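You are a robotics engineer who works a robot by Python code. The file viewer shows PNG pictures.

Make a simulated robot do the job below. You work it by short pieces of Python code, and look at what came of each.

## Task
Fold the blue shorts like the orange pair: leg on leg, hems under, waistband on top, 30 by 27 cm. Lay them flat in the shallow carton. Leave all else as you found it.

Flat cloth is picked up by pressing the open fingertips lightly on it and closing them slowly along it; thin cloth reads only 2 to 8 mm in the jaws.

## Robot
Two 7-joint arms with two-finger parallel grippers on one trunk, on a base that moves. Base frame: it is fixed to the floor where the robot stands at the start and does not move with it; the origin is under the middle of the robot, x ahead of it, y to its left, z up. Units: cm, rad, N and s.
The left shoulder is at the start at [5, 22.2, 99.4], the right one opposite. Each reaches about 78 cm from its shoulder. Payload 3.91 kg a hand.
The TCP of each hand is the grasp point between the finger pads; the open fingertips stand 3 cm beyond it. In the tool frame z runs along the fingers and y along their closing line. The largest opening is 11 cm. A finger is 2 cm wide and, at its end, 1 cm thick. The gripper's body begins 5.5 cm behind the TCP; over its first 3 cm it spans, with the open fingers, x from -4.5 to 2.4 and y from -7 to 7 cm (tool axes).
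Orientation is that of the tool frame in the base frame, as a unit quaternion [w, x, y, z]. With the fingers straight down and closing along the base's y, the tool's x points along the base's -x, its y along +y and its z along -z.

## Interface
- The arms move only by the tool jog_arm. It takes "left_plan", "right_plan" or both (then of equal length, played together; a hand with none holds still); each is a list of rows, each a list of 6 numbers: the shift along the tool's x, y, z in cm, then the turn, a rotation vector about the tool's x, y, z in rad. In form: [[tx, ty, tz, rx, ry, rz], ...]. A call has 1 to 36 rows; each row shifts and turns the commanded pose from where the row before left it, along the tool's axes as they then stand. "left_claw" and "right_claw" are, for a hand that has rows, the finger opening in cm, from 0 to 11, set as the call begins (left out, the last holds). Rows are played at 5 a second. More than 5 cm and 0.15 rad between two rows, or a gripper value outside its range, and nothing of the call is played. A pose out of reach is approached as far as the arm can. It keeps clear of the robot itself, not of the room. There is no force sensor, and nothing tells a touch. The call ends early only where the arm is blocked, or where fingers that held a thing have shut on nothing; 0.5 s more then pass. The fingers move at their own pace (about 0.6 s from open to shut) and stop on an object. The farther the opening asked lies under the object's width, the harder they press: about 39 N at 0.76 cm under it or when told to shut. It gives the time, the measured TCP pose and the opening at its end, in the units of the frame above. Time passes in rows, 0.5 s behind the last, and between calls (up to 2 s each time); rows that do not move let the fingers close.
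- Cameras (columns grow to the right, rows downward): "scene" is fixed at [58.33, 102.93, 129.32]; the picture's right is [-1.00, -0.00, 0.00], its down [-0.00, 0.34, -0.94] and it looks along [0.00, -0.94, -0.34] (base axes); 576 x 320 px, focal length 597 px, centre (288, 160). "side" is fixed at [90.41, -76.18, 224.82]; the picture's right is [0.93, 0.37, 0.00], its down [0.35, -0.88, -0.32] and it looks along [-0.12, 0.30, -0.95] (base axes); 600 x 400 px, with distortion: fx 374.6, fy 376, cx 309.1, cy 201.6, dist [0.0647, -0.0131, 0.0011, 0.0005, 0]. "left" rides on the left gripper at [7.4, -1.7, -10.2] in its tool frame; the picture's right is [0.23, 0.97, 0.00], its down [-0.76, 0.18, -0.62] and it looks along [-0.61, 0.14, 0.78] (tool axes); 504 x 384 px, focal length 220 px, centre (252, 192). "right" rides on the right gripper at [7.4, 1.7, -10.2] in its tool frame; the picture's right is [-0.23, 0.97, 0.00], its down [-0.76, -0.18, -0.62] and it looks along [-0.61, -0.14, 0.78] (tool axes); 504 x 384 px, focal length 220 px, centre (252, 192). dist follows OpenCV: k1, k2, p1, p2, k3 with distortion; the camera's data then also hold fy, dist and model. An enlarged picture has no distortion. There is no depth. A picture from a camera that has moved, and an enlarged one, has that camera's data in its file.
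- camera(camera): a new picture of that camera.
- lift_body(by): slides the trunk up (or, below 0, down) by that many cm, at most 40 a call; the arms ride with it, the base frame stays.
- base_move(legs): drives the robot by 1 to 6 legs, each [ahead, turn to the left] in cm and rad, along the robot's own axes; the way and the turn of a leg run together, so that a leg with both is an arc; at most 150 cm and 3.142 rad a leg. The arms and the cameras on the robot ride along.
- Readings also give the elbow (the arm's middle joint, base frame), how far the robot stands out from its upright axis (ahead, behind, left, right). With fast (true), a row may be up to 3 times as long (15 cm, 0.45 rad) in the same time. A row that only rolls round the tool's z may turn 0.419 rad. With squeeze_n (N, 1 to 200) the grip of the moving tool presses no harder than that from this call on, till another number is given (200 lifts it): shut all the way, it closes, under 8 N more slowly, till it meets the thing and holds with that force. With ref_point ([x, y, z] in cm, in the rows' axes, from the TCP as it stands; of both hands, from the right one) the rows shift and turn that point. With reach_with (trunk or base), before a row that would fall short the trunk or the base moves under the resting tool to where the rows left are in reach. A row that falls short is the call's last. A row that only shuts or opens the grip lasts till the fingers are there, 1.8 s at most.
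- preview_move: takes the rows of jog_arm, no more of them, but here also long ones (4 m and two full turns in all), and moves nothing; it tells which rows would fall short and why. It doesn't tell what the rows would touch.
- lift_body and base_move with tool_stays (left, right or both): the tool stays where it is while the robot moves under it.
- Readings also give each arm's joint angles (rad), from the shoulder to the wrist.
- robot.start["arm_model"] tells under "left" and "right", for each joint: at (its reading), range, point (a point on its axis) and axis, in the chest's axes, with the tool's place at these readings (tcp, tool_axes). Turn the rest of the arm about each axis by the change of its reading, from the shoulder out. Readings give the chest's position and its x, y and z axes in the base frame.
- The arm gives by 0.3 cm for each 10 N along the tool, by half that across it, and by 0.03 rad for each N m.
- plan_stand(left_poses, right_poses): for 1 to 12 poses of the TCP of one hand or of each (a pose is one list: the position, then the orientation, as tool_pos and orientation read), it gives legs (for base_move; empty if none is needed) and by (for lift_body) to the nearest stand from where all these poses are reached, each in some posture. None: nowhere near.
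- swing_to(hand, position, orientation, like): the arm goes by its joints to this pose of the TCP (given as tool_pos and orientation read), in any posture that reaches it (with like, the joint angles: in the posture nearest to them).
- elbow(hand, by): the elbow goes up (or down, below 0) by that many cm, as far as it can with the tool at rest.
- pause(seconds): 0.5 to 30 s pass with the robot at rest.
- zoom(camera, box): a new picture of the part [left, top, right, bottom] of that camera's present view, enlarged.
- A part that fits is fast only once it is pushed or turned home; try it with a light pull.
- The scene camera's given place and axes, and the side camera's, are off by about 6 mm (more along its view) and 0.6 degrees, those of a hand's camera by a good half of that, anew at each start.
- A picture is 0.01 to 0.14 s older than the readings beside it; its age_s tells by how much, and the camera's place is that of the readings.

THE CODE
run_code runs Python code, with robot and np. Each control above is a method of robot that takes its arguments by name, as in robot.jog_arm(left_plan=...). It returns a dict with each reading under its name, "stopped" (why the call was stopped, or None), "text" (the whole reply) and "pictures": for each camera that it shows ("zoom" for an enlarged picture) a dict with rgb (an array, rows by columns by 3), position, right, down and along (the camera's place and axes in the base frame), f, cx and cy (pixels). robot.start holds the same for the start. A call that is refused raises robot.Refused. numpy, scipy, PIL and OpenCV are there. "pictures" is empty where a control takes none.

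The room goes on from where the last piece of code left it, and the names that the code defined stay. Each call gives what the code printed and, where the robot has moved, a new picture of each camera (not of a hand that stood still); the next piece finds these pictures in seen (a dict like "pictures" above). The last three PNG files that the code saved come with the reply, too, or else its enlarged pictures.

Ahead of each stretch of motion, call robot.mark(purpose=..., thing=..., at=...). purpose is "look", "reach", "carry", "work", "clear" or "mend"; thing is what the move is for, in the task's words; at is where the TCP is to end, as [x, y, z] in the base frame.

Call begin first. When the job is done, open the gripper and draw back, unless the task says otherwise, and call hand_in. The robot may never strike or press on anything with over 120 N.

Request:
begin()

```text
The code runs in /workdir/runs/start0.
t: 0.0
left_tool_pos: [36.1, 18.12, 101.44]
left_orientation: [0.0, -0.001, 1.0, 0.0]
left_width: 11.01
left_joint angles: [2.382, 0.791, -1.841, 1.88, 2.199, -1.714, 1.058]
left_elbow: [20.8, 42.0, 115.2]
right_tool_pos: [43.95, -21.94, 91.72]
right_orientation: [0.0, 0.0, 1.0, 0.0]
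right_width: 11.01
right_joint angles: [1.911, 0.85, -1.644, 1.752, -1.318, 1.709, -2.229]
right_elbow: [25.0, -43.3, 106.3]
trunk travel left (down, up): [-23.6, 24.7]
robot x, y, heading: [0.07, -0.11, -0.001]
stands out: [49.0, 29.0, 49.0, 50.0]
chest position: [-0.01, 0.0, 99.35]
chest axes: [[1.0, 0.0, 0.0], [0.0, 1.0, 0.0], [0.0, 0.0, 1.0]]
at 0 s; pictures: scene, right, left, side
```

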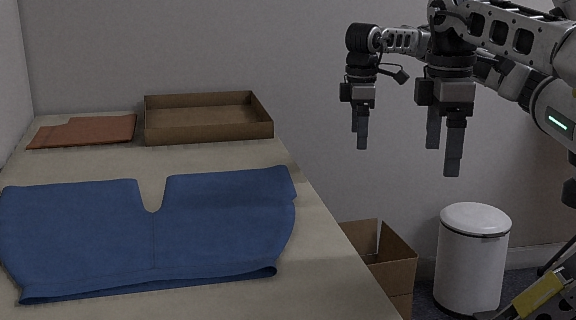

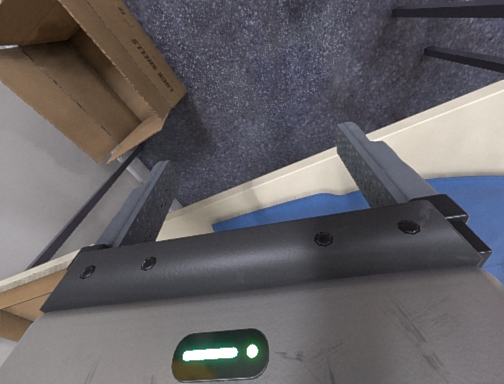

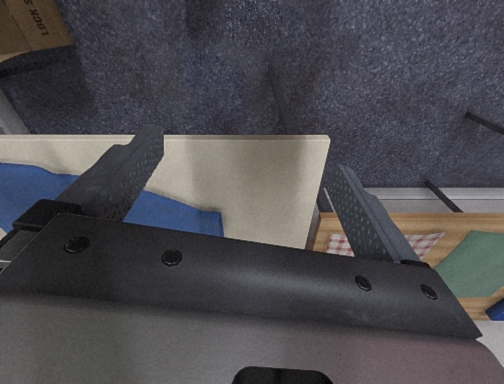

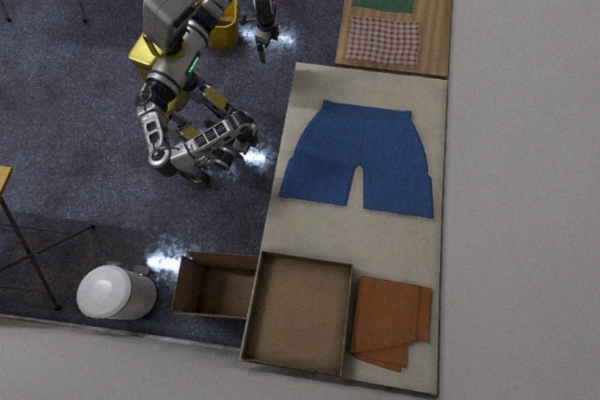

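```python
from PIL import Image
import cv2, json
print(robot.start.keys())
for k,v in robot.start['pictures'].items():
    print(k,{a:b for a,b in v.items() if a!='rgb'})
print(robot.start['arm_model'])
def save(p,name):
    Image.fromarray(np.asarray(p['rgb']).astype(np.uint8)).save(name)
z1=robot.zoom(camera='side',box=[260,70,460,240]); 
z2=robot.zoom(camera='side',box=[330,260,450,390])
z3=robot.zoom(camera='scene',box=[10,90,160,170])
for z in (z1,z2,z3): print(z['text']); print({a:b for a,b in z['pictures']['zoom'].items() if a!='rgb'}, z['pictures']['zoom']['rgb'].shape)
```

```text
dict_keys(['stopped', 'text', 't', 'left_tool_pos', 'left_orientation', 'left_width', 'left_joint angles', 'left_elbow', 'right_tool_pos', 'right_orientation', 'right_width', 'right_joint angles', 'right_elbow', 'trunk travel left (down, up)', 'robot x, y, heading', 'stands out', 'chest position', 'chest axes', 'pictures', 'arm_model'])
scene {'position': array([ 58.33, 102.93, 129.32]), 'right': array([-1.   , -0.001,  0.   ]), 'down': array([-3.000e-04,  3.425e-01, -9.395e-01]), 'along': array([ 9.000e-04, -9.395e-01, -3.425e-01]), 'f': 597.1, 'cx': 288.0, 'cy': 160.0, 'age_s': 0.085}
right {'position': array([ 36.61, -20.21, 101.86]), 'right': array([2.275e-01, 9.738e-01, 1.000e-04]), 'down': array([ 0.7621, -0.178 ,  0.6225]), 'along': array([ 0.6063, -0.1415, -0.7826]), 'f': 220.5, 'cx': 252.0, 'cy': 192.0, 'age_s': 0.047}
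left {'position': array([ 28.71,  16.31, 111.65]), 'right': array([-0.2279,  0.9737, -0.    ]), 'down': array([0.7622, 0.1785, 0.6222]), 'along': array([ 0.6059,  0.1418, -0.7828]), 'f': 220.5, 'cx': 252.0, 'cy': 192.0, 'age_s': 0.02}
side {'position': array([ 90.41, -76.18, 224.82]), 'right': array([0.9273, 0.3742, 0.    ]), 'down': array([ 0.3539, -0.877 , -0.3248]), 'along': array([-0.1216,  0.3012, -0.9458]), 'f': 374.6, 'cx': 309.1, 'cy': 201.6, 'fy': 376.0, 'dist': array([ 0.0647, -0.0131,  0.0011,  0.0005,  0.    ]), 'model': 'radial', 'age_s': 0.104}
{'left': {'at': [2.38185, 0.78994, -1.84097, 1.87902, 2.19877, -1.71374, 1.05784], 'range': [[-1.15192, 2.96706], [-0.40143, 2.56563], [-2.56563, 2.56563], [0.03491, 2.51327], [-2.86234, 2.86234], [-2.00713, 2.00713], [-3.00197, 3.00197]], 'point': [[5.0, 15.78, 0.0], [5.0, 22.22, 0.0], [9.33, 28.57, 4.56], [20.76, 42.01, 15.81], [26.57, 35.01, 18.29], [36.1, 18.13, 21.09], [36.1, 18.12, 15.59]], 'axis': [[0.0, -1.0, 0.0], [-0.725, 0.0, 0.6887], [-0.4848, -0.7103, -0.5103], [0.5681, 0.1879, -0.8012], [-0.4866, 0.8618, -0.143], [-0.8708, -0.4916, 0.0004], [0.0001, 0.0007, 1.0]], 'slides': [False, False, False, False, False, False, False], 'tcp': [36.1, 18.12, 2.09], 'tool_axes': [[-1.0, -0.001, 0.0001], [-0.001, 1.0, -0.0007], [-0.0001, -0.0007, -1.0]]}, 'right': {'at': [1.91061, 0.84928, -1.64462, 1.75214, -1.31703, 1.70868, -2.22966], 'range': [[-1.15192, 2.96706], [-0.40143, 2.56563], [-2.56563, 2.56563], [0.03491, 2.51327], [-2.86234, 2.86234], [-2.00713, 2.00713], [-3.00197, 3.00197]], 'point': [[5.0, -15.78, 0.0], [5.0, -22.22, 0.0], [10.56, -28.93, 1.97], [24.99, -43.25, 6.91], [32.07, -37.27, 8.68], [43.94, -21.93, 11.37], [43.94, -21.93, 5.87]], 'axis': [[0.0, -1.0, 0.0], [0.3333, 0.0, -0.9428], [0.6227, -0.7508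, 0.2202], [-0.2803, 0.0487, 0.9587], [0.6063, 0.7833, 0.1375], [-0.7908, 0.6121, -0.0004], [0.0003, -0.0002, -1.0]], 'slides': [False, False, False, False, False, False, False], 'tcp': [43.95, -21.94, -7.63], 'tool_axes': [[-1.0, 0.0, -0.0003], [0.0, 1.0, -0.0002], [0.0003, -0.0002, -1.0]]}}
2.35 times; it has an f, cx and cy of its own
{'position': array([ 90.41, -76.18, 224.82]), 'right': array([0.9273, 0.3742, 0.    ]), 'down': array([ 0.3539, -0.877 , -0.3248]), 'along': array([-0.1216,  0.3012, -0.9458]), 'f': 880.5, 'cx': 182.1, 'cy': 305.9, 'age_s': 0.104} (396, 600, 3)
3.11 times; it has an f, cx and cy of its own
{'position': array([ 90.41, -76.18, 224.82]), 'right': array([0.9273, 0.3742, 0.    ]), 'down': array([ 0.3539, -0.877 , -0.3248]), 'along': array([-0.1216,  0.3012, -0.9458]), 'f': 1166.0, 'cx': 51.0, 'cy': -179.0, 'age_s': 0.104} (396, 600, 3)
3.84 times; it has an f, cx and cy of its own
{'position': array([ 58.33, 102.93, 129.32]), 'right': array([-1.   , -0.001,  0.   ]), 'down': array([-3.000e-04,  3.425e-01, -9.395e-01]), 'along': array([ 9.000e-04, -9.395e-01, -3.425e-01]), 'f': 2293.0, 'cx': 1067.5, 'cy': 275.2, 'age_s': 0.085} (320, 576, 3)
at 0 s; pictures: 002_zoom.png, 003_zoom.png, 004_zoom.png
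```

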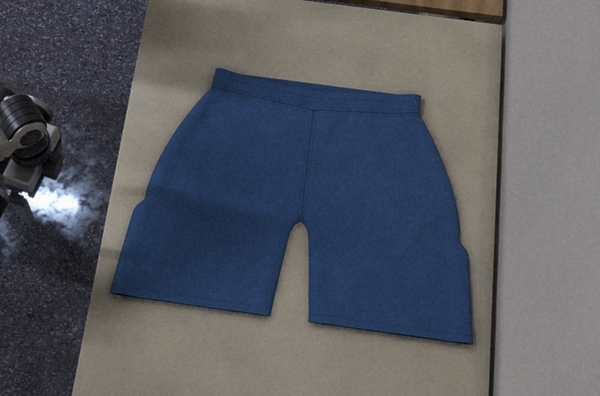

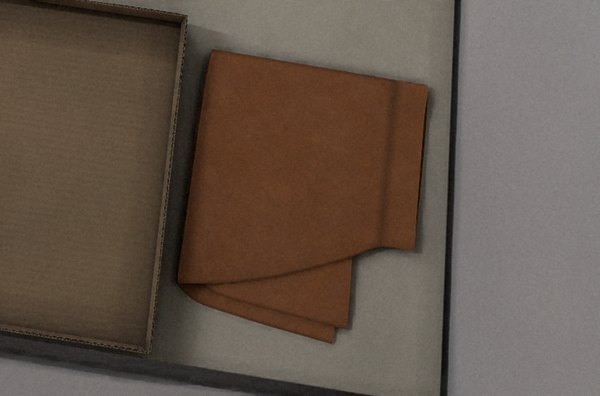

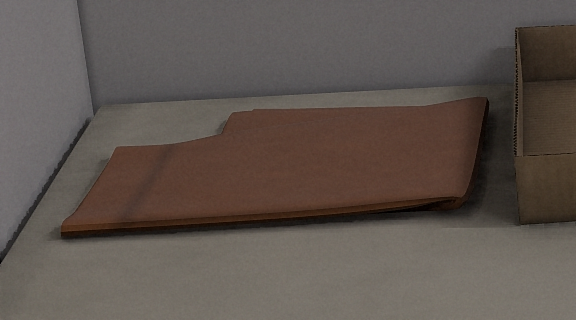

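```python
Z={}
def zoom(cam,box,name):
    z=robot.zoom(camera=cam,box=box)['pictures']['zoom']; Z[name]=z; save(z,name+'.png'); return z
zoom('scene',[0,150,160,320],'sA')
zoom('scene',[160,150,320,320],'sB')
zoom('scene',[130,80,290,160],'sC')
Z['side1']=z1['pictures']['zoom'];Z['side2']=z2['pictures']['zoom'];Z['sc3']=z3['pictures']['zoom']
for k in Z: print(k,Z[k]['rgb'].shape,Z[k]['f'],Z[k]['cx'],Z[k]['cy'])
```

```text
sA (320, 576, 3) 1124.0 542.1 18.8
sB (320, 576, 3) 1124.0 378.4 18.8
sC (320, 576, 3) 2149.7 568.8 304.0
side1 (396, 600, 3) 880.5 182.1 305.9
side2 (396, 600, 3) 1166.0 51.0 -179.0
sc3 (320, 576, 3) 2293.0 1067.5 275.2
at 0 s; pictures: sA.png, sB.png, sC.png
```

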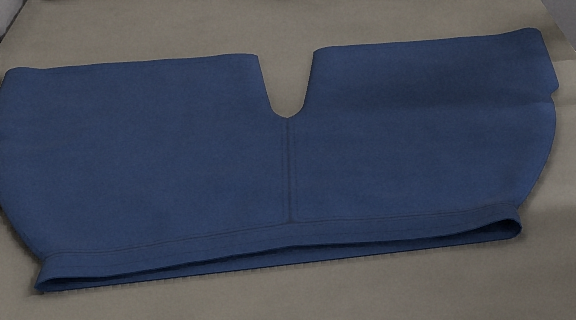

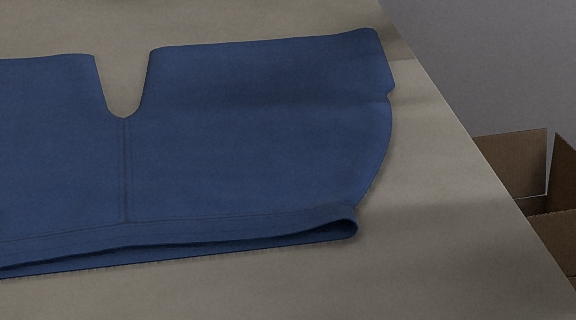

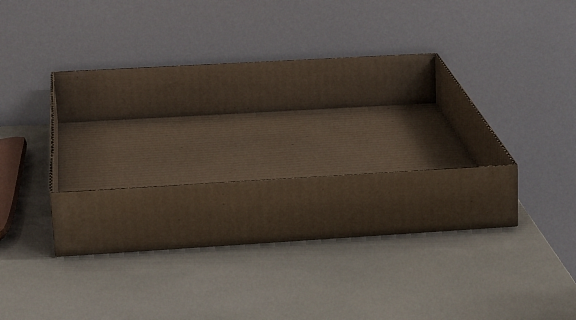

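```python
def ray(p,u,v):
    if p.get('dist') is not None and 'fy' in p:
        K=np.array([[p['f'],0,p['cx']],[0,p['fy'],p['cy']],[0,0,1]])
        x,y=cv2.undistortPoints(np.array([[[u,v]]],float),K,np.array(p['dist']))[0,0]
    else:
        x=(u-p['cx'])/p['f'];y=(v-p['cy'])/p['f']
    d=np.array(p['along'])+x*np.array(p['right'])+y*np.array(p['down'])
    return np.array(p['position'],float),d/np.linalg.norm(d)
def onz(p,u,v,z):
    o,d=ray(p,u,v); return o+d*(z-o[2])/d[2]
def tri(*obs):
    A=np.zeros((3,3));b=np.zeros(3);R=[]
    for p,u,v in obs:
        o,d=ray(p,u,v);M=np.eye(3)-np.outer(d,d);A+=M;b+=M@o;R.append((o,d))
    X=np.linalg.solve(A,b)
    return X.round(2),[round(float(np.linalg.norm(np.cross(X-o,d))),2) for o,d in R]
def proj(p,X):
    r=np.array(X,float)-p['position']; z=r@p['along']; x=r@p['right']/z; y=r@p['down']/z
    if p.get('dist') is not None and 'fy' in p:
        k1,k2,p1,p2,k3=p['dist'];r2=x*x+y*y;s=1+k1*r2+k2*r2*r2+k3*r2**3
        x,y=x*s+2*p1*x*y+p2*(r2+2*x*x),y*s+p1*(r2+2*y*y)+2*p2*x*y
        return np.array([p['cx']+p['f']*x,p['cy']+p['fy']*y])
    return np.array([p['cx']+p['f']*x,p['cy']+p['f']*y])
S=Z['side1']
print('crotch',tri((S,301,221),(Z['sA'],288,118)))
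print('hem near in',tri((S,271,316),(Z['sA'],316,48)))
print('hem far in',tri((S,309,322),(Z['sA'],257,54)))
print('hem near out',tri((S,111,293),(Z['sA'],539,28)))
print('hem far out',tri((S,472,344),(Z['sA'],7,69)))
print('waist near',tri((S,217,68),(Z['sA'],520,222)))
print('waist far',tri((S,420,95),(Z['sA'],37,283)))
print('seam',tri((S,314,111),(Z['sA'],291,223)))
print('orange waist',tri((Z['side2'],429,86),(Z['sc3'],62,226)))
print('orange waist2',tri((Z['side2'],415,250),(Z['sc3'],116,147)))
print('orange fold',tri((Z['side2'],212,50),(Z['sc3'],467,197)))
print('carton corner',tri((Z['side2'],187,16),(Z['sC'],51,193)))
print('carton corner',tri((Z['side2'],150,352),(Z['sC'],51,72)))
zoom('side',[230,240,370,390],'cart')
zoom('side',[270,50,460,130],'tabL')
zoom('side',[230,0,460,400],'tabAll')
```

```text
crotch (array([85.55, -6.24, 78.23]), [0.03, 0.03])
hem near in (array([ 86.49, -25.59,  78.63]), [0.24, 0.24])
hem far in (array([ 93.2 , -24.05,  78.46]), [0.06, 0.06])
hem near out (array([ 58.98, -32.14,  78.8 ]), [0.13, 0.13])
hem far out (array([120.58, -17.56,  79.18]), [0.03, 0.03])
waist near (array([60.09, 17.49, 79.49]), [0.24, 0.24])
waist far (array([98.06, 26.64, 79.25]), [0.26, 0.26])
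seam (array([80.35, 16.15, 78.55]), [0.16, 0.16])
orange waist (array([127.12, -44.44,  79.19]), [0.35, 0.35])
orange waist2 (array([130.83, -63.26,  79.1 ]), [0.36, 0.36])
orange fold (array([101.02, -50.24,  79.33]), [0.35, 0.35])
carton corner (array([ 96.7 , -48.11,  82.92]), [0.2, 0.2])
carton corner (array([105.31, -84.89,  82.95]), [0.45, 0.45])
at 0 s; pictures: cart.png, tabL.png, tabAll.png
```

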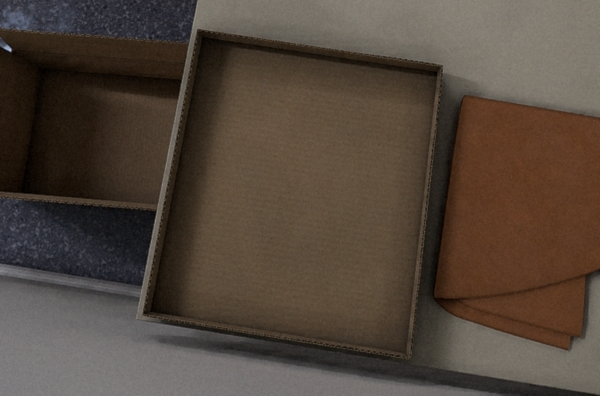

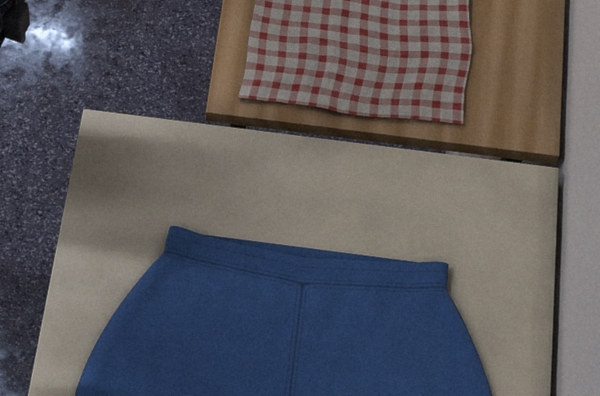

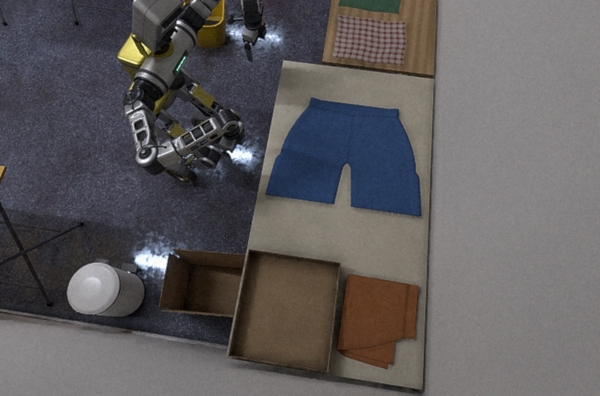

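```python
P0=robot.start['pictures']
print('table corner',tri((Z['tabL'],84,110),(P0['left'],330,135.5)))
print('waist near',tri((Z['tabL'],171,226),(P0['left'],221,212)))
print('hem near',tri((S,111,293),(P0['right'],212,226)))
print('carton bottom', onz(Z['sC'],55,256,77.7),onz(Z['sC'],517,226,77.7))
for n,(u,v) in dict(a=(197,30),b=(443,66),c=(411,359),d=(137,319)).items(): print(n,onz(Z['cart'],u,v,82.9))
print('cart a',tri((Z['cart'],197,30),(Z['sC'],517,164)))
print('cart d',tri((Z['cart'],140,318),(Z['sC'],437,54)))
def topview(p,z,x0,x1,y0,y1,s=6,grid=10):
    # image: columns = -y (right), rows = -x (down): robot's view
    ys=np.arange(y1,y0,-1/s);xs=np.arange(x1,x0,-1/s)
    Y,X=np.meshgrid(ys,xs)
    r=np.stack([X,Y,np.full_like(X,z)],-1)-p['position']
    d=r@p['along'];x=r@p['right']/d;y=r@p['down']/d
    fy=p['f']
    if p.get('dist') is not None and 'fy' in p:
        k1,k2,p1,p2,k3=p['dist'];r2=x*x+y*y;sc=1+k1*r2+k2*r2*r2+k3*r2**3
        x,y=x*sc+2*p1*x*y+p2*(r2+2*x*x),y*sc+p1*(r2+2*y*y)+2*p2*x*y; fy=p['fy']
    u=p['cx']+p['f']*x;v=p['cy']+fy*y
    u[d<=0]=-10
    im=cv2.remap(np.asarray(p['rgb']).astype(np.uint8),u.astype(np.float32),v.astype(np.float32),cv2.INTER_CUBIC)
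    im=np.clip(im.astype(float)*1.4,0,255).astype(np.uint8).copy()
    if grid:
        ov=im.copy()
        for gx in range(int(np.ceil(x0/grid))*grid,int(x1)+1,grid):
            r_=int(round((x1-gx)*s));cv2.line(ov,(0,r_),(im.shape[1],r_),(255,255,0),1);cv2.putText(im,str(gx),(2,r_-2),0,0.4,(255,255,255),1);cv2.putText(ov,str(gx),(2,r_-2),0,0.4,(255,255,255),1)
        for gy in range(int(np.ceil(y0/grid))*grid,int(y1)+1,grid):
            c=int(round((y1-gy)*s));cv2.line(ov,(c,0),(c,im.shape[0]),(255,255,0),1);cv2.putText(im,str(gy),(c+2,12),0,0.4,(255,255,255),1);cv2.putText(ov,str(gy),(c+2,12),0,0.4,(255,255,255),1)
        im=cv2.addWeighted(im,0.72,ov,0.28,0)
    return im
Image.fromarray(topview(Z['tabAll'],78.4,35,145,-105,55,7)).save('top.png')
Image.fromarray(topview(S,78.4,45,130,-45,40,11)).save('top2.png')
```

```text
table corner (array([40.33, 31.85, 78.55]), [0.06, 0.06])
waist near (array([59.79, 17.27, 79.75]), [0.04, 0.04])
hem near (array([ 59.27, -31.95,  78.9 ]), [0.25, 0.25])
carton bottom [ 96.848352   -49.09502957  77.7       ] [ 62.51556756 -56.39387311  77.7       ]
a [ 62.86446874 -56.25907961  82.9       ]
b [ 96.97428608 -48.00401284  82.9       ]
c [105.90153374 -84.91325043  82.9       ]
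d [ 71.28020155 -93.76915728  82.9       ]
cart a (array([ 62.65, -56.24,  82.73]), [0.18, 0.18])
cart d (array([ 71.17, -93.61,  82.45]), [0.35, 0.35])
at 0 s; pictures: top.png, top2.png
```

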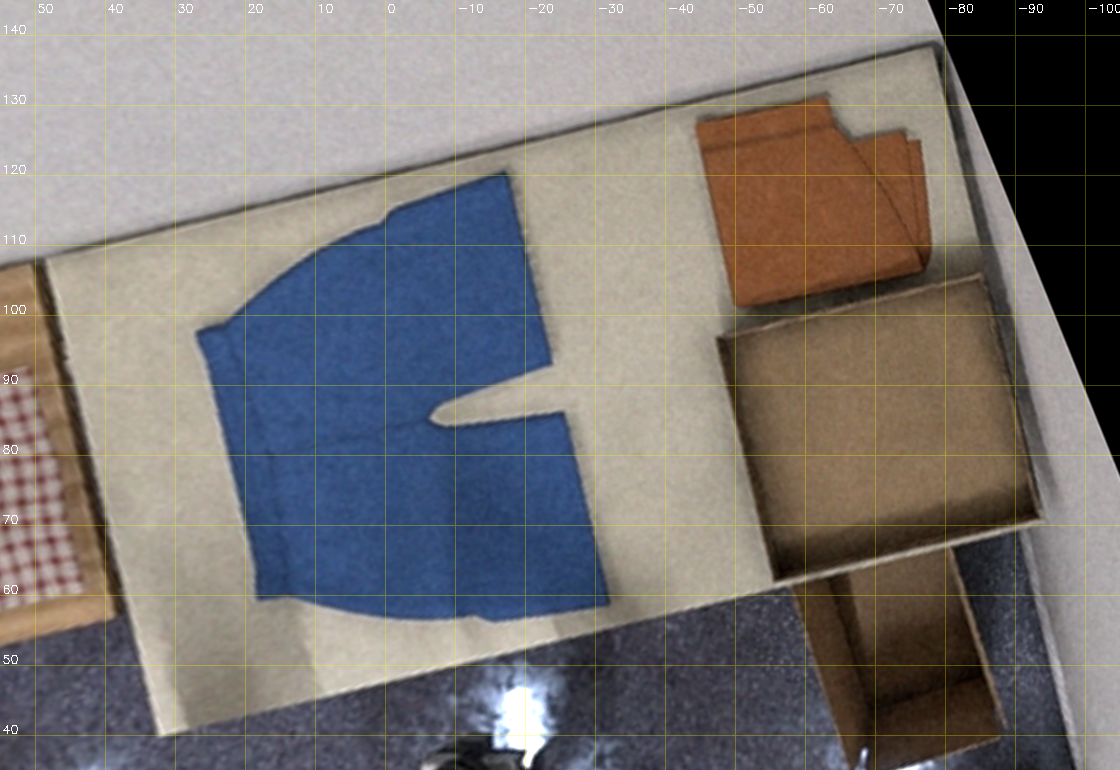

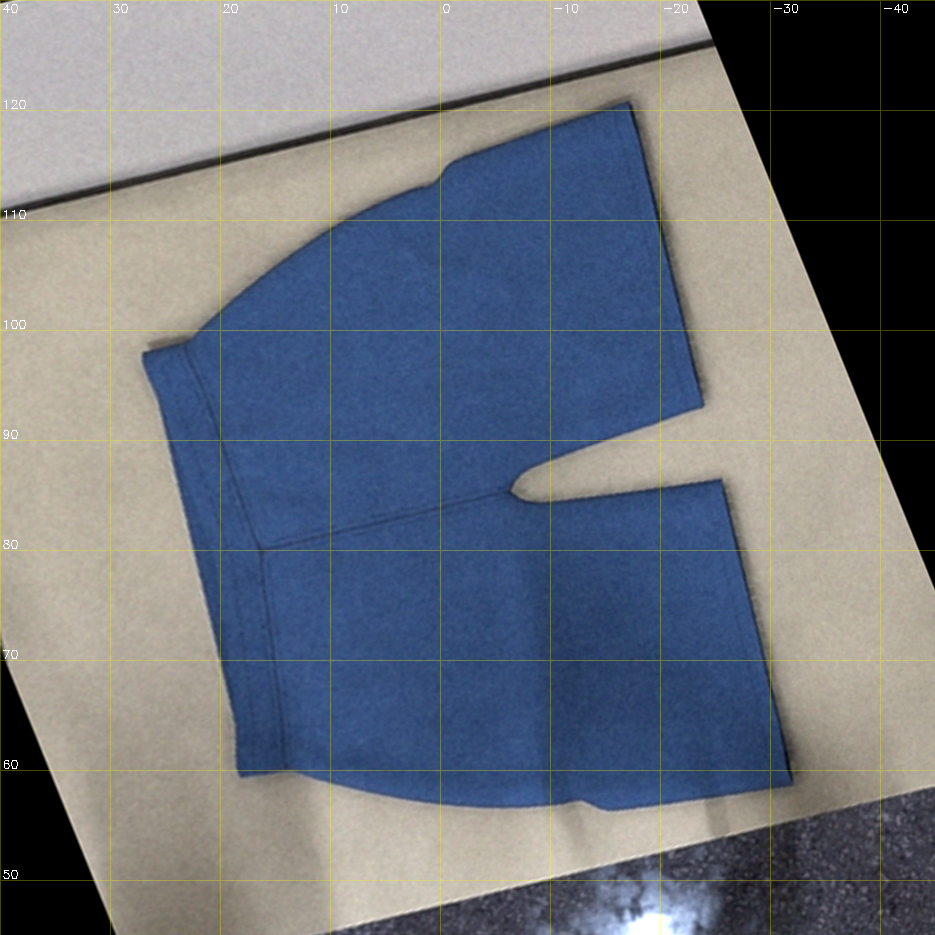

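```python
zoom('side',[70,0,300,200],'rob')
zoom('scene',[320,170,576,320],'floor')
zoom('side',[60,220,280,350],'floor2')
```

```text
at 0 s; pictures: rob.png, floor.png, floor2.png
```

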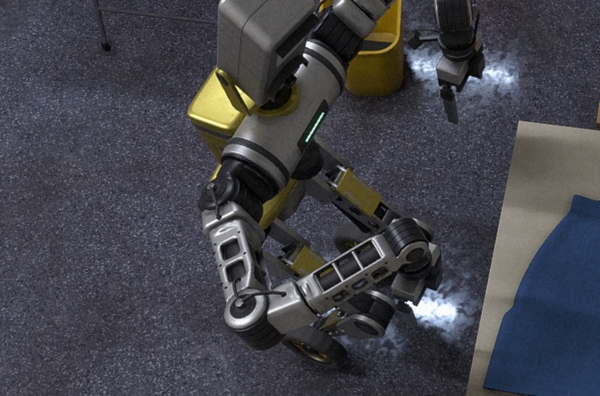

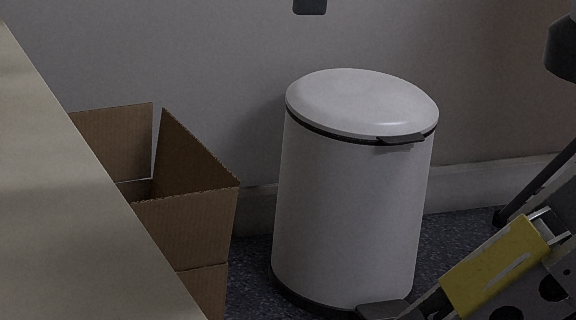

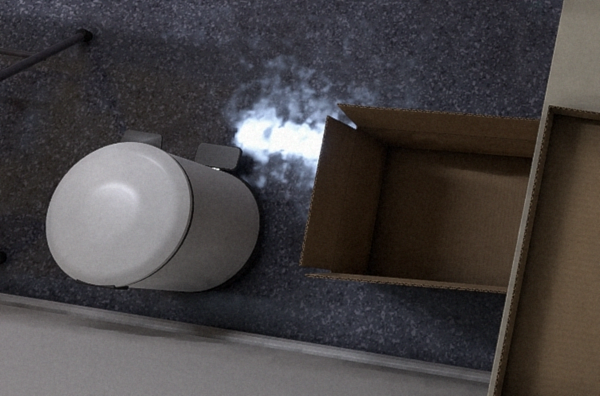

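```python
A=np.radians(13.4)
U=np.array([np.cos(A),np.sin(A),0]);V=np.array([-np.sin(A),np.cos(A),0])
def uv(X): X=np.array(X,float); return np.array([X@U,X@V,X[2]]).round(2)
def W(u,v,z): return u*U+v*V+np.array([0,0,z])
b=tri((Z['floor2'],337,104),(Z['floor'],240,187));print('box',b,uv(b[0]))
b=tri((Z['floor2'],303,272),(Z['floor'],152,102));print('box',b,uv(b[0]))
b=tri((Z['floor2'],120,212),(Z['floor'],362,98));print('bin',b,uv(b[0]))
b=tri((Z['floor2'],218,156),(Z['floor'],382,310));print('pedal',b,uv(b[0]))
for n,X in dict(tabcorner=[40.33,31.85,78.5],crotch=[85.55,-6.24,78.2],hni=[86.49,-25.59,78.6],hfi=[93.2,-24.05,78.5],hno=[58.98,-32.14,78.8],hfo=[120.58,-17.56,79],wn=[60.09,17.49,79.5],wf=[98.06,26.64,79.3],ca=[62.65,-56.24,82.7],cb=[96.7,-48.1,82.9],cc=[105.3,-84.9,82.9],cd=[71.2,-93.6,82.5],o1=[127.12,-44.44,79],o2=[130.83,-63.26,79],o3=[101.02,-50.24,79]).items(): print(n,uv(X))
for z in (30,40,50): print('knee',z,onz(Z['rob'],385,320,z))
print('wheel',onz(Z['rob'],348,362,10),onz(Z['rob'],283,340,10))
print('yellow bin',onz(Z['rob'],375,95,0),uv(onz(Z['rob'],375,95,0)))
from scipy.spatial.transform import Rotation as Rot
def quat(R): q=Rot.from_matrix(R).as_quat(); return [float(q[3]),*map(float,q[:3])]
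def mat(q): return Rot.from_quat([q[1],q[2],q[3],q[0]]).as_matrix()
Rd=np.diag([-1.,1,-1])
def Rz(a): return Rot.from_rotvec([0,0,a]).as_matrix()
for tilt in (0,30,50):
    R=Rz(A)@Rot.from_rotvec([0,-np.radians(tilt),0]).as_matrix()@Rd
    r=robot.plan_stand(left_poses=[[*W(100,3,81),*quat(R)]],right_poses=[[*W(111,-42,81),*quat(R)]])
    print(tilt,r['text'])
```

```text
box (array([ 17.48, -63.72,  35.69]), [0.21, 0.21]) [  2.24 -66.04  35.69]
box (array([ 26.34, -92.09,  36.08]), [0.02, 0.02]) [  4.28 -95.69  36.08]
bin (array([ -9.61, -95.25,  35.12]), [0.54, 0.54]) [-31.42 -90.43  35.12]
pedal (array([-12.9 , -80.83,   2.62]), [0.13, 0.13]) [-31.28 -75.64   2.62]
tabcorner [46.61 21.64 78.5 ]
crotch [ 81.77 -25.9   78.2 ]
hni [ 78.2  -44.94  78.6 ]
hfi [ 85.09 -44.99  78.5 ]
hno [ 49.93 -44.93  78.8 ]
hfo [113.23 -45.03  79.  ]
wn [62.51  3.09 79.5 ]
wf [101.56   3.19  79.3 ]
ca [ 47.91 -69.23  82.7 ]
cb [ 82.92 -69.2   82.9 ]
cc [  82.76 -106.99   82.9 ]
cd [  47.57 -107.55   82.5 ]
o1 [113.36 -72.69  79.  ]
o2 [112.61 -91.86  79.  ]
o3 [ 86.63 -72.28  79.  ]
knee 30 [14.62971719 -9.19856752 30.        ]
knee 40 [ 18.51947609 -12.63668643  40.        ]
knee 50 [ 22.40923498 -16.07480533  50.        ]
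wheel [  2.52571035 -19.25614872  10.        ] [-19.40651779 -20.22495226  10.        ]
yellow bin [-3.98817179e+01  8.09777751e+01 -2.84217094e-14] [-20.03  88.02  -0.  ]
0 legs: None
by: None
30 legs: [[0.0, -0.464], [50.31, 0.0], [0.0, 0.988]]
by: -10.0
50 legs: [[0.0, -0.464], [50.31, 0.0], [0.0, 0.988]]
by: -10.0
at 0 s; pictures: scene, side
```

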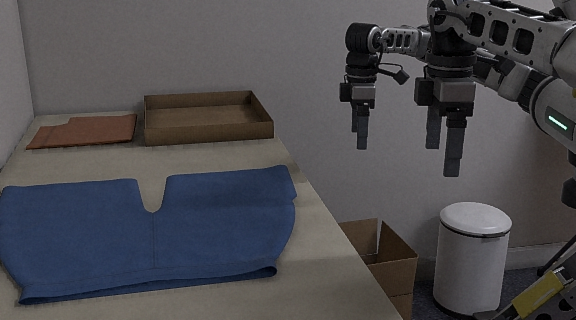

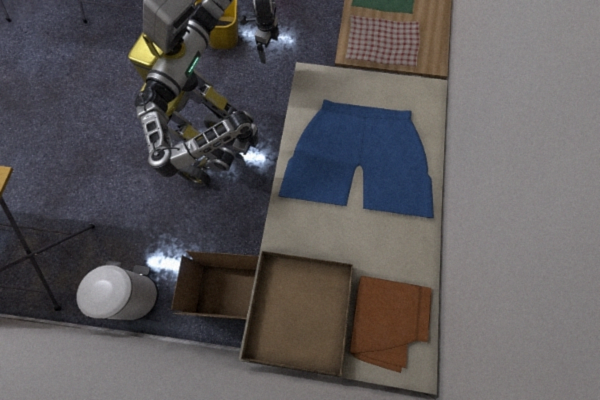

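```python
zoom('side',[150,70,250,200],'legs')
zoom('scene',[480,220,576,320],'legs2')
for n in ('legs','legs2'):
    im=np.asarray(Z[n]['rgb']).astype(float); im=255*(im/255)**0.6
    Image.fromarray(im.astype(np.uint8)).resize((im.shape[1]*2,im.shape[0]*2),Image.BICUBIC).save(n+'.png')
```

```text
at 0 s; pictures: legs.png, legs2.png
```

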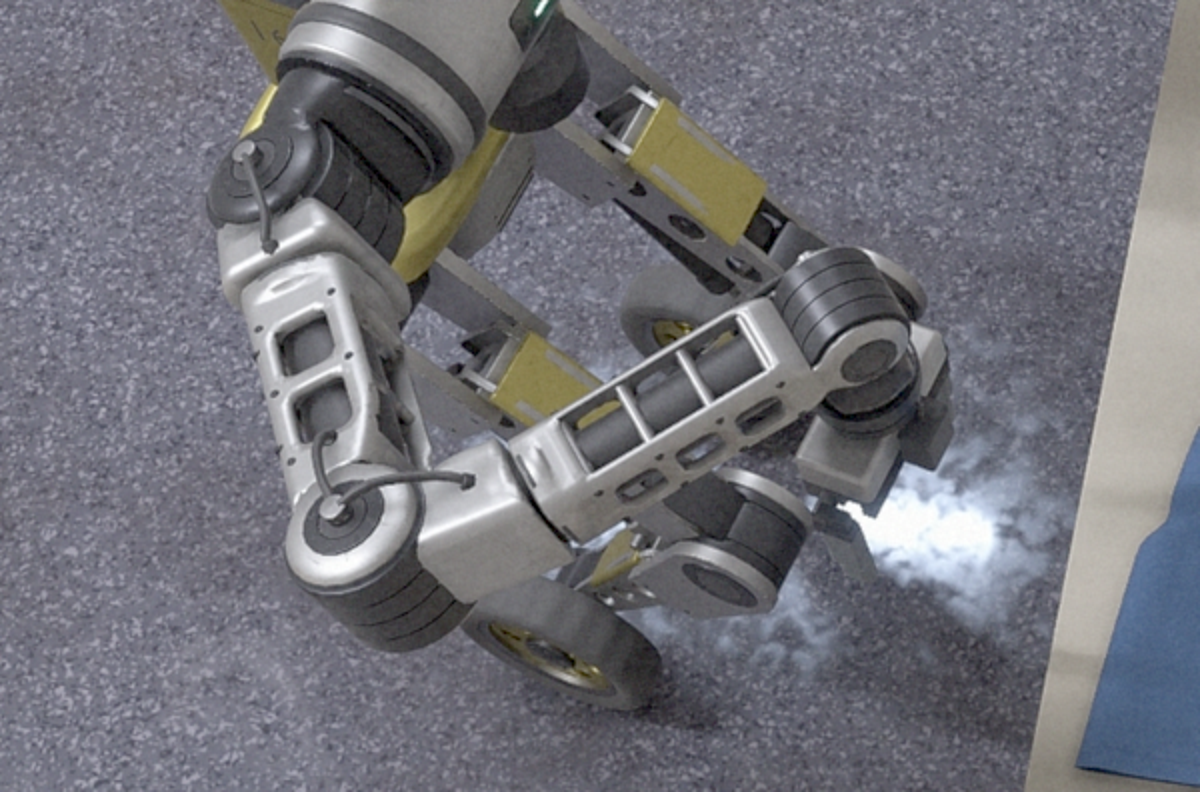

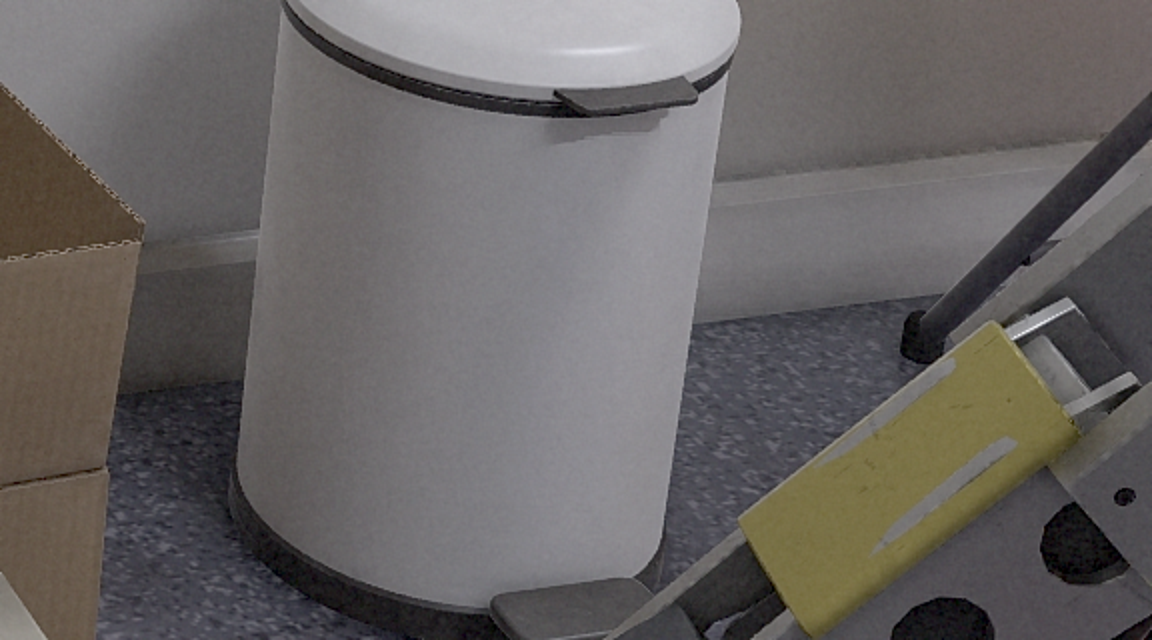

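```python
L=Z['legs'];L2=Z['legs2']
print('yellow top outer',tri((L,527/2,333/2),(L2,1078/2,432/2)))
print('yellow top outer2',tri((L,492/2,398/2),(L2,993/2,322/2)))
def ony(p,u,v,y):
    o,d=ray(p,u,v); return (o+d*(y-o[1])/d[1]).round(1)
def sym(p,l,r):
    o,d=ray(p,*l);o2,d2=ray(p,*r);M=np.diag([1,-1,1.])
    o=M@o;d=M@d
    Aa=np.zeros((3,3));b=np.zeros(3)
    for oo,dd in((o,d),(o2,d2)):
        m=np.eye(3)-np.outer(dd,dd);Aa+=m;b+=m@oo
    return np.linalg.solve(Aa,b).round(1)
print('sym yellow',sym(L,(628/2,163/2),(527/2,333/2)),sym(L,(663/2,97/2),(492/2,398/2)))
print('sym knee',sym(L,(926/2,300/2),(775/2,600/2)))
print('sym wheel',sym(L,(622/2,312/2),(465/2,625/2)))
for y in (-20,-22,-24): print(y,'knee hub',ony(L,720/2,585/2,y),'front',ony(L,773/2,610/2,y),'wheel hub',ony(L,545/2,655/2,y),ony(L,640/2,708/2,y))
print('box corner low',tri((Z['floor2'],355,127),(Z['floor'],226,263)), uv(onz(Z['floor2'],388,147,0)),uv(onz(Z['floor2'],370,272,0)))
for p_ in [(337,104),(540,118),(326,116),(299,265)]: print(uv(onz(Z['floor2'],*p_,35.7)))
AM=robot.start['arm_model']
def fk(hand,q):
    m=AM[hand];R=np.eye(3);t=np.zeros(3);pts=[]
    for i in range(7):
        p=np.array(m['point'][i]);a=np.array(m['axis'][i]);a=a/np.linalg.norm(a)
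        pts.append(R@p+t)
        Ri=Rot.from_rotvec(a*(q[i]-m['at'][i])).as_matrix()
        t=R@(p-Ri@p)+t;R=R@Ri
    return R@np.array(m['tcp'])+t,R@np.array(m['tool_axes']).T,pts
from scipy.optimize import least_squares
def ik(hand,p,R,q0=None,margin=0.05):
    m=AM[hand];rg=np.array(m['range']);q0=np.array(m['at'] if q0 is None else q0)
    q0=np.clip(q0,rg[:,0]+margin+1e-3,rg[:,1]-margin-1e-3)
    def f(q):
        P,Rr,_=fk(hand,q);return np.r_[P-p,20*Rot.from_matrix(Rr@R.T).as_rotvec(),0.05*(q-q0)]
    s=least_squares(f,q0,bounds=(rg[:,0]+margin,rg[:,1]-margin))
    return s.x,np.linalg.norm(s.fun[:6])
for h in('left','right'):
    q=np.array(AM[h]['at']);q[3]=0.1;_,_,pts=fk(h,q);print(np.linalg.norm(pts[5]-pts[1]))
    q[3]=2.5;_,_,pts=fk(h,q);print(np.linalg.norm(pts[5]-pts[1]))
```

```text
yellow top outer (array([-1.43, -8.73, 59.47]), [0.26, 0.26])
yellow top outer2 (array([ -1.11, -15.2 ,  59.87]), [0.18, 0.18])
sym yellow [-1.5 -8.8 59.7] [ -1.1 -15.3  60.4]
sym knee [ 19.8 -16.1  39.9]
sym wheel [-22.5 -19.3   5.6]
-20 knee hub [ 19.1 -20.   50.4] front [ 23.7 -20.   49.2] wheel hub [-11.1 -20.    8.2] [ -2.1 -20.    2. ]
-22 knee hub [ 21.7 -22.   56.6] front [ 26.1 -22.   55.5] wheel hub [ -7.5 -22.   15.9] [  1.2 -22.    9.9]
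-24 knee hub [ 24.2 -24.   62.8] front [ 28.5 -24.   61.7] wheel hub [ -3.9 -24.   23.6] [  4.5 -24.   17.9]
box corner low (array([ 17.85, -65.52,  21.62]), [0.15, 0.15]) [  2.83 -68.08   0.  ] [  5.31 -93.74   0.  ]
[  2.46 -66.1   35.7 ]
[ 39.61 -63.1   35.7 ]
[  1.04 -68.55  35.7 ]
[  3.14 -94.65  35.7 ]
58.6923413740973
22.278133939681837
58.68765483864914
22.277774967877928
at 0 s; pictures: none, as the robot has not moved
```

```python
TZ=78.0
def Rax(a,deg): return Rot.from_rotvec(np.array(a)/np.linalg.norm(a)*np.radians(deg)).as_matrix()
def Rdown(xdir): 
    x=np.array(xdir,float);z=np.array([0,0,-1.]);return np.column_stack([x,np.cross(z,x),z])
def chk(hand,seq,q0=None):
    q=q0
    rg=np.array(AM[hand]['range'])
    prev=None
    for name,(su,sv,sh,lift),p,R in seq:
        Rb=Rz(A+np.radians(sh));c=W(su,sv,99.35+lift)
        pl=Rb.T@(p-c);Rl=Rb.T@R
        if prev is None:
            P_,R_,_=fk(hand,AM[hand]['at'] if q is None else q);prev=(P_,R_)
        rv=Rot.from_matrix(Rl@prev[1].T).as_rotvec()
        for t in np.linspace(0,1,6)[1:]:
            q,e=ik(hand,prev[0]+(pl-prev[0])*t,Rot.from_rotvec(rv*t).as_matrix()@prev[1],q)
        prev=(pl,Rl)
        _,_,pts=fk(hand,q)
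        print(hand,name,'err %.2f'%e,q.round(2),'reach %.1f'%np.linalg.norm(pts[5]-pts[1]),'elbow',uv(Rb@pts[3]+c).round(0))
    return q
S1=(8,-36,0,12);S2=(30,-36,0,12);S3=(30,-36,-27,12)
Rp=Rax(V,-18)@Rdown(-U)
def Rpl(t): return Rax(V,-t)@Rz(-np.pi/2)@Rp
for xl in (V,-V):
  Rl_=Rdown(xl)
  chk('left',[('pinch',S1,W(63,.5,81),Rl_),('drag',S1,W(44,.5,92),Rl_),('top',S1,W(57,.5,99),Rl_),('top2',S2,W(57,.5,99),Rl_),('lay',S2,W(75,.5,82),Rl_),
    ('pick',S2,W(60,-23.5,81),Rp),('lift',S2,W(60,-23.5,110),Rp),('rot',S2,W(80,-28,113),Rz(np.radians(27))@Rpl(30)),('hi',S3,W(77,-75.5,108),Rpl(40)),('lo',S3,W(53,-75.5,83),Rpl(25))])
  print()
  chk('right',[('pinch',S1,W(51,-42,81),Rl_),('drag',S1,W(36,-42,100),Rl_),('top',S1,W(57,-42,111),Rl_),('top2',S2,W(57,-42,111),Rl_),('lay',S2,W(87,-42,82),Rl_),
    ('pick',S2,W(83,-23.5,81),Rp),('lift',S2,W(83,-23.5,110),Rp),('rot',S2,W(90,-48,113),Rz(np.radians(27))@Rpl(30)),('hi',S3,W(77,-98.5,108),Rpl(40)),('lo',S3,W(53,-98.5,83),Rpl(25))])
  print('======')
for z in (60,75,90): print('board',uv(onz(P0['side'],12,168,z)))
```

```text
left pinch err 0.00 [ 1.55  0.74 -1.98  1.01  1.79 -1.2  -1.34] reach 53.2 elbow [ 36.   5. 110.]
left drag err 0.00 [ 1.93  1.42 -1.97  2.04  1.6  -1.5  -0.96] reach 34.1 elbow [ 19.  15. 113.]
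left top err 0.00 [ 1.94  1.   -1.89  1.44  1.77 -1.59 -1.16] reach 46.7 elbow [ 30.  10. 117.]
left top2 err 0.00 [ 2.11  1.69 -1.8   2.32  1.74 -1.83 -0.91] reach 27.1 elbow [ 34.  16. 110.]
left lay err 0.00 [ 1.65  1.08 -2.02  1.6   1.6  -1.19 -1.07] reach 43.7 elbow [ 51.  12. 112.]
left pick err 0.00 [ 1.27  0.74 -1.84  2.41  0.76 -1.49  1.77] reach 24.7 elbow [ 57.   5. 104.]
left lift err 0.00 [ 2.36  0.76 -1.64  2.31  2.   -1.53  1.54] reach 27.2 elbow [ 51.   5. 128.]
left rot err 0.00 [ 2.16  0.52 -1.73  1.75  1.55 -1.36  0.07] reach 40.6 elbow [ 57.  -1. 126.]
left hi err 0.00 [ 1.9  -0.35 -1.76  0.72  1.33 -1.25 -0.07] reach 56.2 elbow [ 62. -41. 120.]
left lo err 3.07 [ 1.1  -0.35 -1.57  1.3   0.57 -1.44  0.47] reach 49.1 elbow [ 61. -40.  99.]

right pinch err 0.00 [ 1.5   0.39 -1.86  1.64 -1.66  1.27 -0.29] reach 42.9 elbow [ 41. -68. 109.]
right drag err 0.00 [ 1.89  0.5  -1.57  2.24 -1.26  1.52  0.16] reach 29.2 elbow [ 39. -71. 120.]
right top err 0.00 [ 1.96  0.27 -1.55  1.21 -1.26  1.81 -0.59] reach 50.5 elbow [ 40. -64. 122.]
right top2 err 0.00 [ 2.11  0.49 -1.4   2.08 -0.95  1.68  0.1 ] reach 33.1 elbow [ 58. -70. 126.]
right lay err 0.00 [ 1.46  0.09 -1.79  0.8  -1.49  1.33 -0.85] reach 55.5 elbow [ 65. -59. 108.]
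right pick err 0.00 [ 1.45 -0.33 -1.93  0.75 -1.72  1.14 -1.96] reach 56.0 elbow [ 62. -47. 107.]
right lift err 0.05 [ 1.95 -0.35 -1.57  0.61 -1.52  1.6  -2.17] reach 57.0 elbow [ 60. -46. 121.]
right rot err 0.00 [ 1.98  0.41 -1.63  1.31 -1.74  1.44 -1.05] reach 48.9 elbow [ 61. -68. 122.]
right hi err 0.00 [ 1.77  0.66 -1.58  0.88 -1.7   1.03 -1.66] reach 54.7 elbow [ 38. -84. 116.]
right lo err 0.00 [ 1.46  1.34 -1.83  1.67 -2.02  0.77 -1.41] reach 42.2 elbow [ 19. -87. 110.]
======
left pinch err 0.00 [ 1.63  0.7  -2.18  1.01  1.95 -1.13  1.78] reach 53.2 elbow [ 37.   4. 112.]
left drag err 0.00 [ 2.18  1.39 -2.25  2.04  1.63 -1.45  2.18] reach 34.1 elbow [ 19.  15. 114.]
left top err 0.00 [ 2.09  0.95 -2.13  1.44  1.88 -1.49  1.96] reach 46.7 elbow [ 30.  10. 120.]
left top2 err 0.00 [ 2.37  1.7  -2.04  2.32  1.73 -1.87  2.24] reach 27.1 elbow [ 34.  16. 109.]
left lay err 0.00 [ 1.79  1.04 -2.22  1.6   1.68 -1.11  2.07] reach 43.7 elbow [ 51.  11. 114.]
left pick err 0.00 [ 1.71  0.55 -2.28  2.41  0.83 -1.2   2.06] reach 24.7 elbow [ 61.   0. 114.]
left lift err 0.00 [ 2.54  0.73 -1.84  2.31  2.06 -1.4   1.47] reach 27.2 elbow [ 49.   5. 130.]
left rot err 0.00 [ 2.28  0.5  -1.88  1.75  1.64 -1.25  0.06] reach 40.6 elbow [ 56.  -1. 129.]
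left hi err 0.00 [ 1.9  -0.35 -1.76  0.72  1.33 -1.25 -0.07] reach 56.2 elbow [ 62. -41. 120.]
left lo err 3.07 [ 1.1  -0.35 -1.57  1.3   0.57 -1.44  0.47] reach 49.1 elbow [ 61. -40.  99.]

right pinch err 4.59 [ 1.99  0.07 -2.52  1.86 -1.59  0.61 -2.95] reach 38.3 elbow [ 41. -59. 122.]
right drag err 0.00 [ 1.48  0.43 -1.19  2.24 -1.42  1.89 -2.89] reach 29.2 elbow [ 41. -69. 110.]
right top err 11.20 [ 1.72  0.32 -1.17  1.63 -1.52  1.96 -2.95] reach 43.1 elbow [ 41. -66. 116.]
right top2 err 0.00 [ 1.8   0.4  -1.09  2.08 -1.07  1.94 -2.88] reach 33.1 elbow [ 62. -68. 119.]
right lay err 10.05 [ 1.88  0.07 -2.52  1.53 -1.71  0.58 -2.95] reach 45.1 elbow [ 64. -59. 119.]
right pick err 0.00 [ 1.47 -0.34 -1.99  0.75 -1.65  1.11 -1.95] reach 56.0 elbow [ 62. -47. 108.]
right lift err 0.05 [ 1.95 -0.35 -1.57  0.61 -1.52  1.6  -2.17] reach 57.0 elbow [ 60. -46. 121.]
right rot err 0.00 [ 1.98  0.41 -1.63  1.31 -1.74  1.44 -1.05] reach 48.9 elbow [ 61. -68. 122.]
right hi err 0.00 [ 1.78  0.66 -1.58  0.88 -1.7   1.02 -1.66] reach 54.7 elbow [ 38. -84. 116.]
right lo err 0.00 [ 1.46  1.34 -1.84  1.67 -2.02  0.77 -1.41] reach 42.2 elbow [ 19. -87. 110.]
======
board [-77.05 -43.3   60.  ]
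board [-63.64 -48.01  75.  ]
board [-50.23 -52.72  90.  ]
at 0 s; pictures: none, as the robot has not moved
```

```python
def feas(hand,S,p,R,q0,margin=0.1):
    su,sv,sh,lift=S;Rb=Rz(A+np.radians(sh));c=W(su,sv,99.35+lift)
    q,e=ik(hand,Rb.T@(p-c),Rb.T@R,q0,margin);_,_,pts=fk(hand,q)
    return round(e,1),round(np.linalg.norm(pts[5]-pts[1]),1),round(q[1],2)
ql=[1.7,0,-1.7,1.2,1.2,-1.3,0.1];qr=[1.7,0.8,-1.6,1.2,-1.8,1,-1.5]
for su,sv in((30,-36),(32,-38),(30,-40)):
  for sh in(-30,-38,-45):
    for st in (15,25):
      Rp=Rax(V,-st)@Rdown(-U)
      S=(su,sv,sh,12)
      print(S,st,feas('left',S,W(76,-75.5,106),Rpl(40),ql),feas('left',S,W(65,-75.5,93),Rpl(30),ql),feas('left',S,W(53,-75.5,83),Rpl(20),ql),'|',feas('right',S,W(76,-98.5,106),Rpl(40),qr),feas('right',S,W(53,-98.5,83),Rpl(20),qr))
```

```text
(30, -36, -30, 12) 15 (np.float64(0.0), np.float64(55.3), np.float64(-0.29)) (np.float64(0.3), np.float64(52.0), np.float64(-0.3)) (np.float64(3.1), np.float64(49.1), np.float64(-0.3)) | (np.float64(0.0), np.float64(55.1), np.float64(0.6)) (np.float64(0.0), np.float64(44.3), np.float64(1.21))
(30, -36, -30, 12) 25 (np.float64(0.0), np.float64(52.6), np.float64(-0.14)) (np.float64(0.0), np.float64(49.6), np.float64(-0.21)) (np.float64(1.0), np.float64(48.7), np.float64(-0.3)) | (np.float64(0.0), np.float64(53.6), np.float64(0.62)) (np.float64(0.0), np.float64(42.3), np.float64(1.21))
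(30, -36, -38, 12) 15 (np.float64(0.0), np.float64(52.5), np.float64(-0.05)) (np.float64(0.0), np.float64(49.8), np.float64(-0.14)) (np.float64(0.0), np.float64(50.3), np.float64(-0.3)) | (np.float64(0.0), np.float64(58.1), np.float64(0.24)) (np.float64(0.0), np.float64(46.8), np.float64(0.97))
(30, -36, -38, 12) 25 (np.float64(0.0), np.float64(49.7), np.float64(0.07)) (np.float64(0.0), np.float64(46.9), np.float64(-0.03)) (np.float64(0.0), np.float64(47.5), np.float64(-0.22)) | (np.float64(0.0), np.float64(56.6), np.float64(0.32)) (np.float64(0.0), np.float64(44.9), np.float64(0.97))
(30, -36, -45, 12) 15 (np.float64(0.0), np.float64(49.9), np.float64(0.14)) (np.float64(0.0), np.float64(47.3), np.float64(0.03)) (np.float64(0.0), np.float64(48.1), np.float64(-0.17)) | (np.float64(1.7), np.float64(58.7), np.float64(-0.03)) (np.float64(0.0), np.float64(49.3), np.float64(0.76))
(30, -36, -45, 12) 25 (np.float64(0.0), np.float64(47.0), np.float64(0.26)) (np.float64(0.0), np.float64(44.4), np.float64(0.13)) (np.float64(0.0), np.float64(45.4), np.float64(-0.08)) | (np.float64(0.5), np.float64(58.7), np.float64(-0.08)) (np.float64(0.0), np.float64(47.4), np.float64(0.76))
(32, -38, -30, 12) 15 (np.float64(0.0), np.float64(52.8), np.float64(-0.2)) (np.float64(0.0), np.float64(50.1), np.float64(-0.28)) (np.float64(2.5), np.float64(47.8), np.float64(-0.3)) | (np.float64(0.0), np.float64(52.4), np.float64(0.72)) (np.float64(0.0), np.float64(41.6), np.float64(1.29))
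(32, -38, -30, 12) 25 (np.float64(0.0), np.float64(50.0), np.float64(-0.07)) (np.float64(0.0), np.float64(47.2), np.float64(-0.17)) (np.float64(0.5), np.float64(47.3), np.float64(-0.3)) | (np.float64(0.0), np.float64(50.8), np.float64(0.71)) (np.float64(0.0), np.float64(39.6), np.float64(1.28))
(32, -38, -38, 12) 15 (np.float64(0.0), np.float64(50.0), np.float64(0.01)) (np.float64(0.0), np.float64(47.5), np.float64(-0.11)) (np.float64(0.0), np.float64(48.4), np.float64(-0.3)) | (np.float64(0.0), np.float64(55.3), np.float64(0.43)) (np.float64(0.0), np.float64(44.1), np.float64(1.05))
(32, -38, -38, 12) 25 (np.float64(0.0), np.float64(47.1), np.float64(0.13)) (np.float64(0.0), np.float64(44.5), np.float64(-0.0)) (np.float64(0.0), np.float64(45.6), np.float64(-0.21)) | (np.float64(0.0), np.float64(53.8), np.float64(0.45)) (np.float64(0.0), np.float64(42.2), np.float64(1.04))
(32, -38, -45, 12) 15 (np.float64(0.0), np.float64(47.4), np.float64(0.18)) (np.float64(0.0), np.float64(45.1), np.float64(0.05)) (np.float64(0.0), np.float64(46.3), np.float64(-0.16)) | (np.float64(0.0), np.float64(58.0), np.float64(0.12)) (np.float64(0.0), np.float64(46.6), np.float64(0.84))
(32, -38, -45, 12) 25 (np.float64(0.0), np.float64(44.5), np.float64(0.3)) (np.float64(0.0), np.float64(42.1), np.float64(0.15)) (np.float64(0.0), np.float64(43.6), np.float64(-0.08)) | (np.float64(0.0), np.float64(56.6), np.float64(0.18)) (np.float64(0.0), np.float64(44.7), np.float64(0.84))
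(30, -40, -30, 12) 15 (np.float64(0.0), np.float64(51.6), np.float64(-0.11)) (np.float64(0.0), np.float64(48.5), np.float64(-0.19)) (np.float64(0.5), np.float64(48.0), np.float64(-0.3)) | (np.float64(0.0), np.float64(52.6), np.float64(0.65)) (np.float64(0.0), np.float64(41.1), np.float64(1.23))
(30, -40, -30, 12) 25 (np.float64(0.0), np.float64(48.9), np.float64(0.02)) (np.float64(0.0), np.float64(45.7), np.float64(-0.08)) (np.float64(0.0), np.float64(45.9), np.float64(-0.26)) | (np.float64(0.0), np.float64(51.3), np.float64(0.64)) (np.float64(0.0), np.float64(39.3), np.float64(1.21))
(30, -40, -38, 12) 15 (np.float64(0.0), np.float64(48.7), np.float64(0.1)) (np.float64(0.0), np.float64(45.8), np.float64(-0.01)) (np.float64(0.0), np.float64(46.4), np.float64(-0.21)) | (np.float64(0.0), np.float64(55.6), np.float64(0.37)) (np.float64(0.0), np.float64(43.7), np.float64(1.0))
(30, -40, -38, 12) 25 (np.float64(0.0), np.float64(46.0), np.float64(0.21)) (np.float64(0.0), np.float64(42.9), np.float64(0.09)) (np.float64(0.0), np.float64(43.6), np.float64(-0.11)) | (np.float64(0.0), np.float64(54.3), np.float64(0.38)) (np.float64(0.0), np.float64(42.0), np.float64(0.98))
(30, -40, -45, 12) 15 (np.float64(0.0), np.float64(46.1), np.float64(0.27)) (np.float64(0.0), np.float64(43.3), np.float64(0.14)) (np.float64(0.0), np.float64(44.2), np.float64(-0.07)) | (np.float64(0.0), np.float64(58.4), np.float64(0.02)) (np.float64(0.0), np.float64(46.2), np.float64(0.79))
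(30, -40, -45, 12) 25 (np.float64(0.0), np.float64(43.3), np.float64(0.39)) (np.float64(0.0), np.float64(40.4), np.float64(0.24)) (np.float64(0.0), np.float64(41.5), np.float64(0.02)) | (np.float64(0.0), np.float64(57.1), np.float64(0.1)) (np.float64(0.0), np.float64(44.5), np.float64(0.78))
at 0 s; pictures: none, as the robot has not moved
```

```python
robot.mark(purpose='reach',thing='blue shorts',at=[float(x) for x in W(51,-42,81)])
r=robot.lift_body(by=12);print(r['text'])
x,y,h=r['robot x, y, heading'];g=W(8,-38,0)
th=np.arctan2(g[1]-y,g[0]-x);d=np.hypot(g[1]-y,g[0]-x)
r=robot.base_move(legs=[[0,float(th-h)],[float(d),0],[0,float(A-th)]]);print(r['text'])
x,y,h=r['robot x, y, heading'];print(uv([x,y,0]),np.degrees(h-A))
last=r
```

```text
t: 2.0
left_tool_pos: [36.12, 18.15, 113.37]
left_orientation: [0.0, -0.001, 1.0, 0.0]
left_width: 11.01
left_joint angles: [2.381, 0.791, -1.841, 1.88, 2.197, -1.714, 1.058]
left_elbow: [20.8, 42.0, 127.1]
right_tool_pos: [43.96, -21.96, 103.64]
right_orientation: [0.0, 0.0, 1.0, 0.0]
right_width: 11.01
right_joint angles: [1.911, 0.85, -1.648, 1.752, -1.316, 1.709, -2.231]
right_elbow: [25.0, -43.3, 118.2]
trunk travel left (down, up): [-35.6, 12.7]
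robot x, y, heading: [0.07, -0.11, -0.001]
stands out: [49.0, 29.0, 49.0, 50.0]
chest position: [0.01, 0.0, 111.3]
chest axes: [[1.0, 0.0, -0.0001], [0.0, 1.0, 0.0], [0.0001, 0.0, 1.0]]
t: 11.7
left_tool_pos: [46.28, -58.69, 113.41]
left_orientation: [0.0, 0.543, 0.84, 0.0]
left_width: 11.01
left_joint angles: [2.381, 0.789, -1.84, 1.878, 2.199, -1.716, 1.058]
left_elbow: [61.8, -34.9, 127.1]
right_tool_pos: [12.93, -82.23, 103.71]
right_orientation: [0.0, 0.543, 0.84, 0.0]
right_width: 11.01
right_joint angles: [1.913, 0.85, -1.646, 1.752, -1.316, 1.709, -2.231]
right_elbow: [-14.3, -73.6, 118.2]
trunk travel left (down, up): [-35.5, 12.7]
robot x, y, heading: [15.02, -33.1, -1.148]
stands out: [49.0, 29.0, 49.0, 50.0]
chest position: [14.98, -33.15, 111.3]
chest axes: [[0.4091, -0.9125, 0.0], [0.9125, 0.4091, 0.0], [0.0, 0.0, 1.0]]
stopped in leg 2: the robot was blocked (the scanner: something stands in the base's way); the commanded pose is now the measured one
[  6.94 -35.68   0.  ] -79.1755548810185
at 12 s; pictures: scene, right, left, side
```

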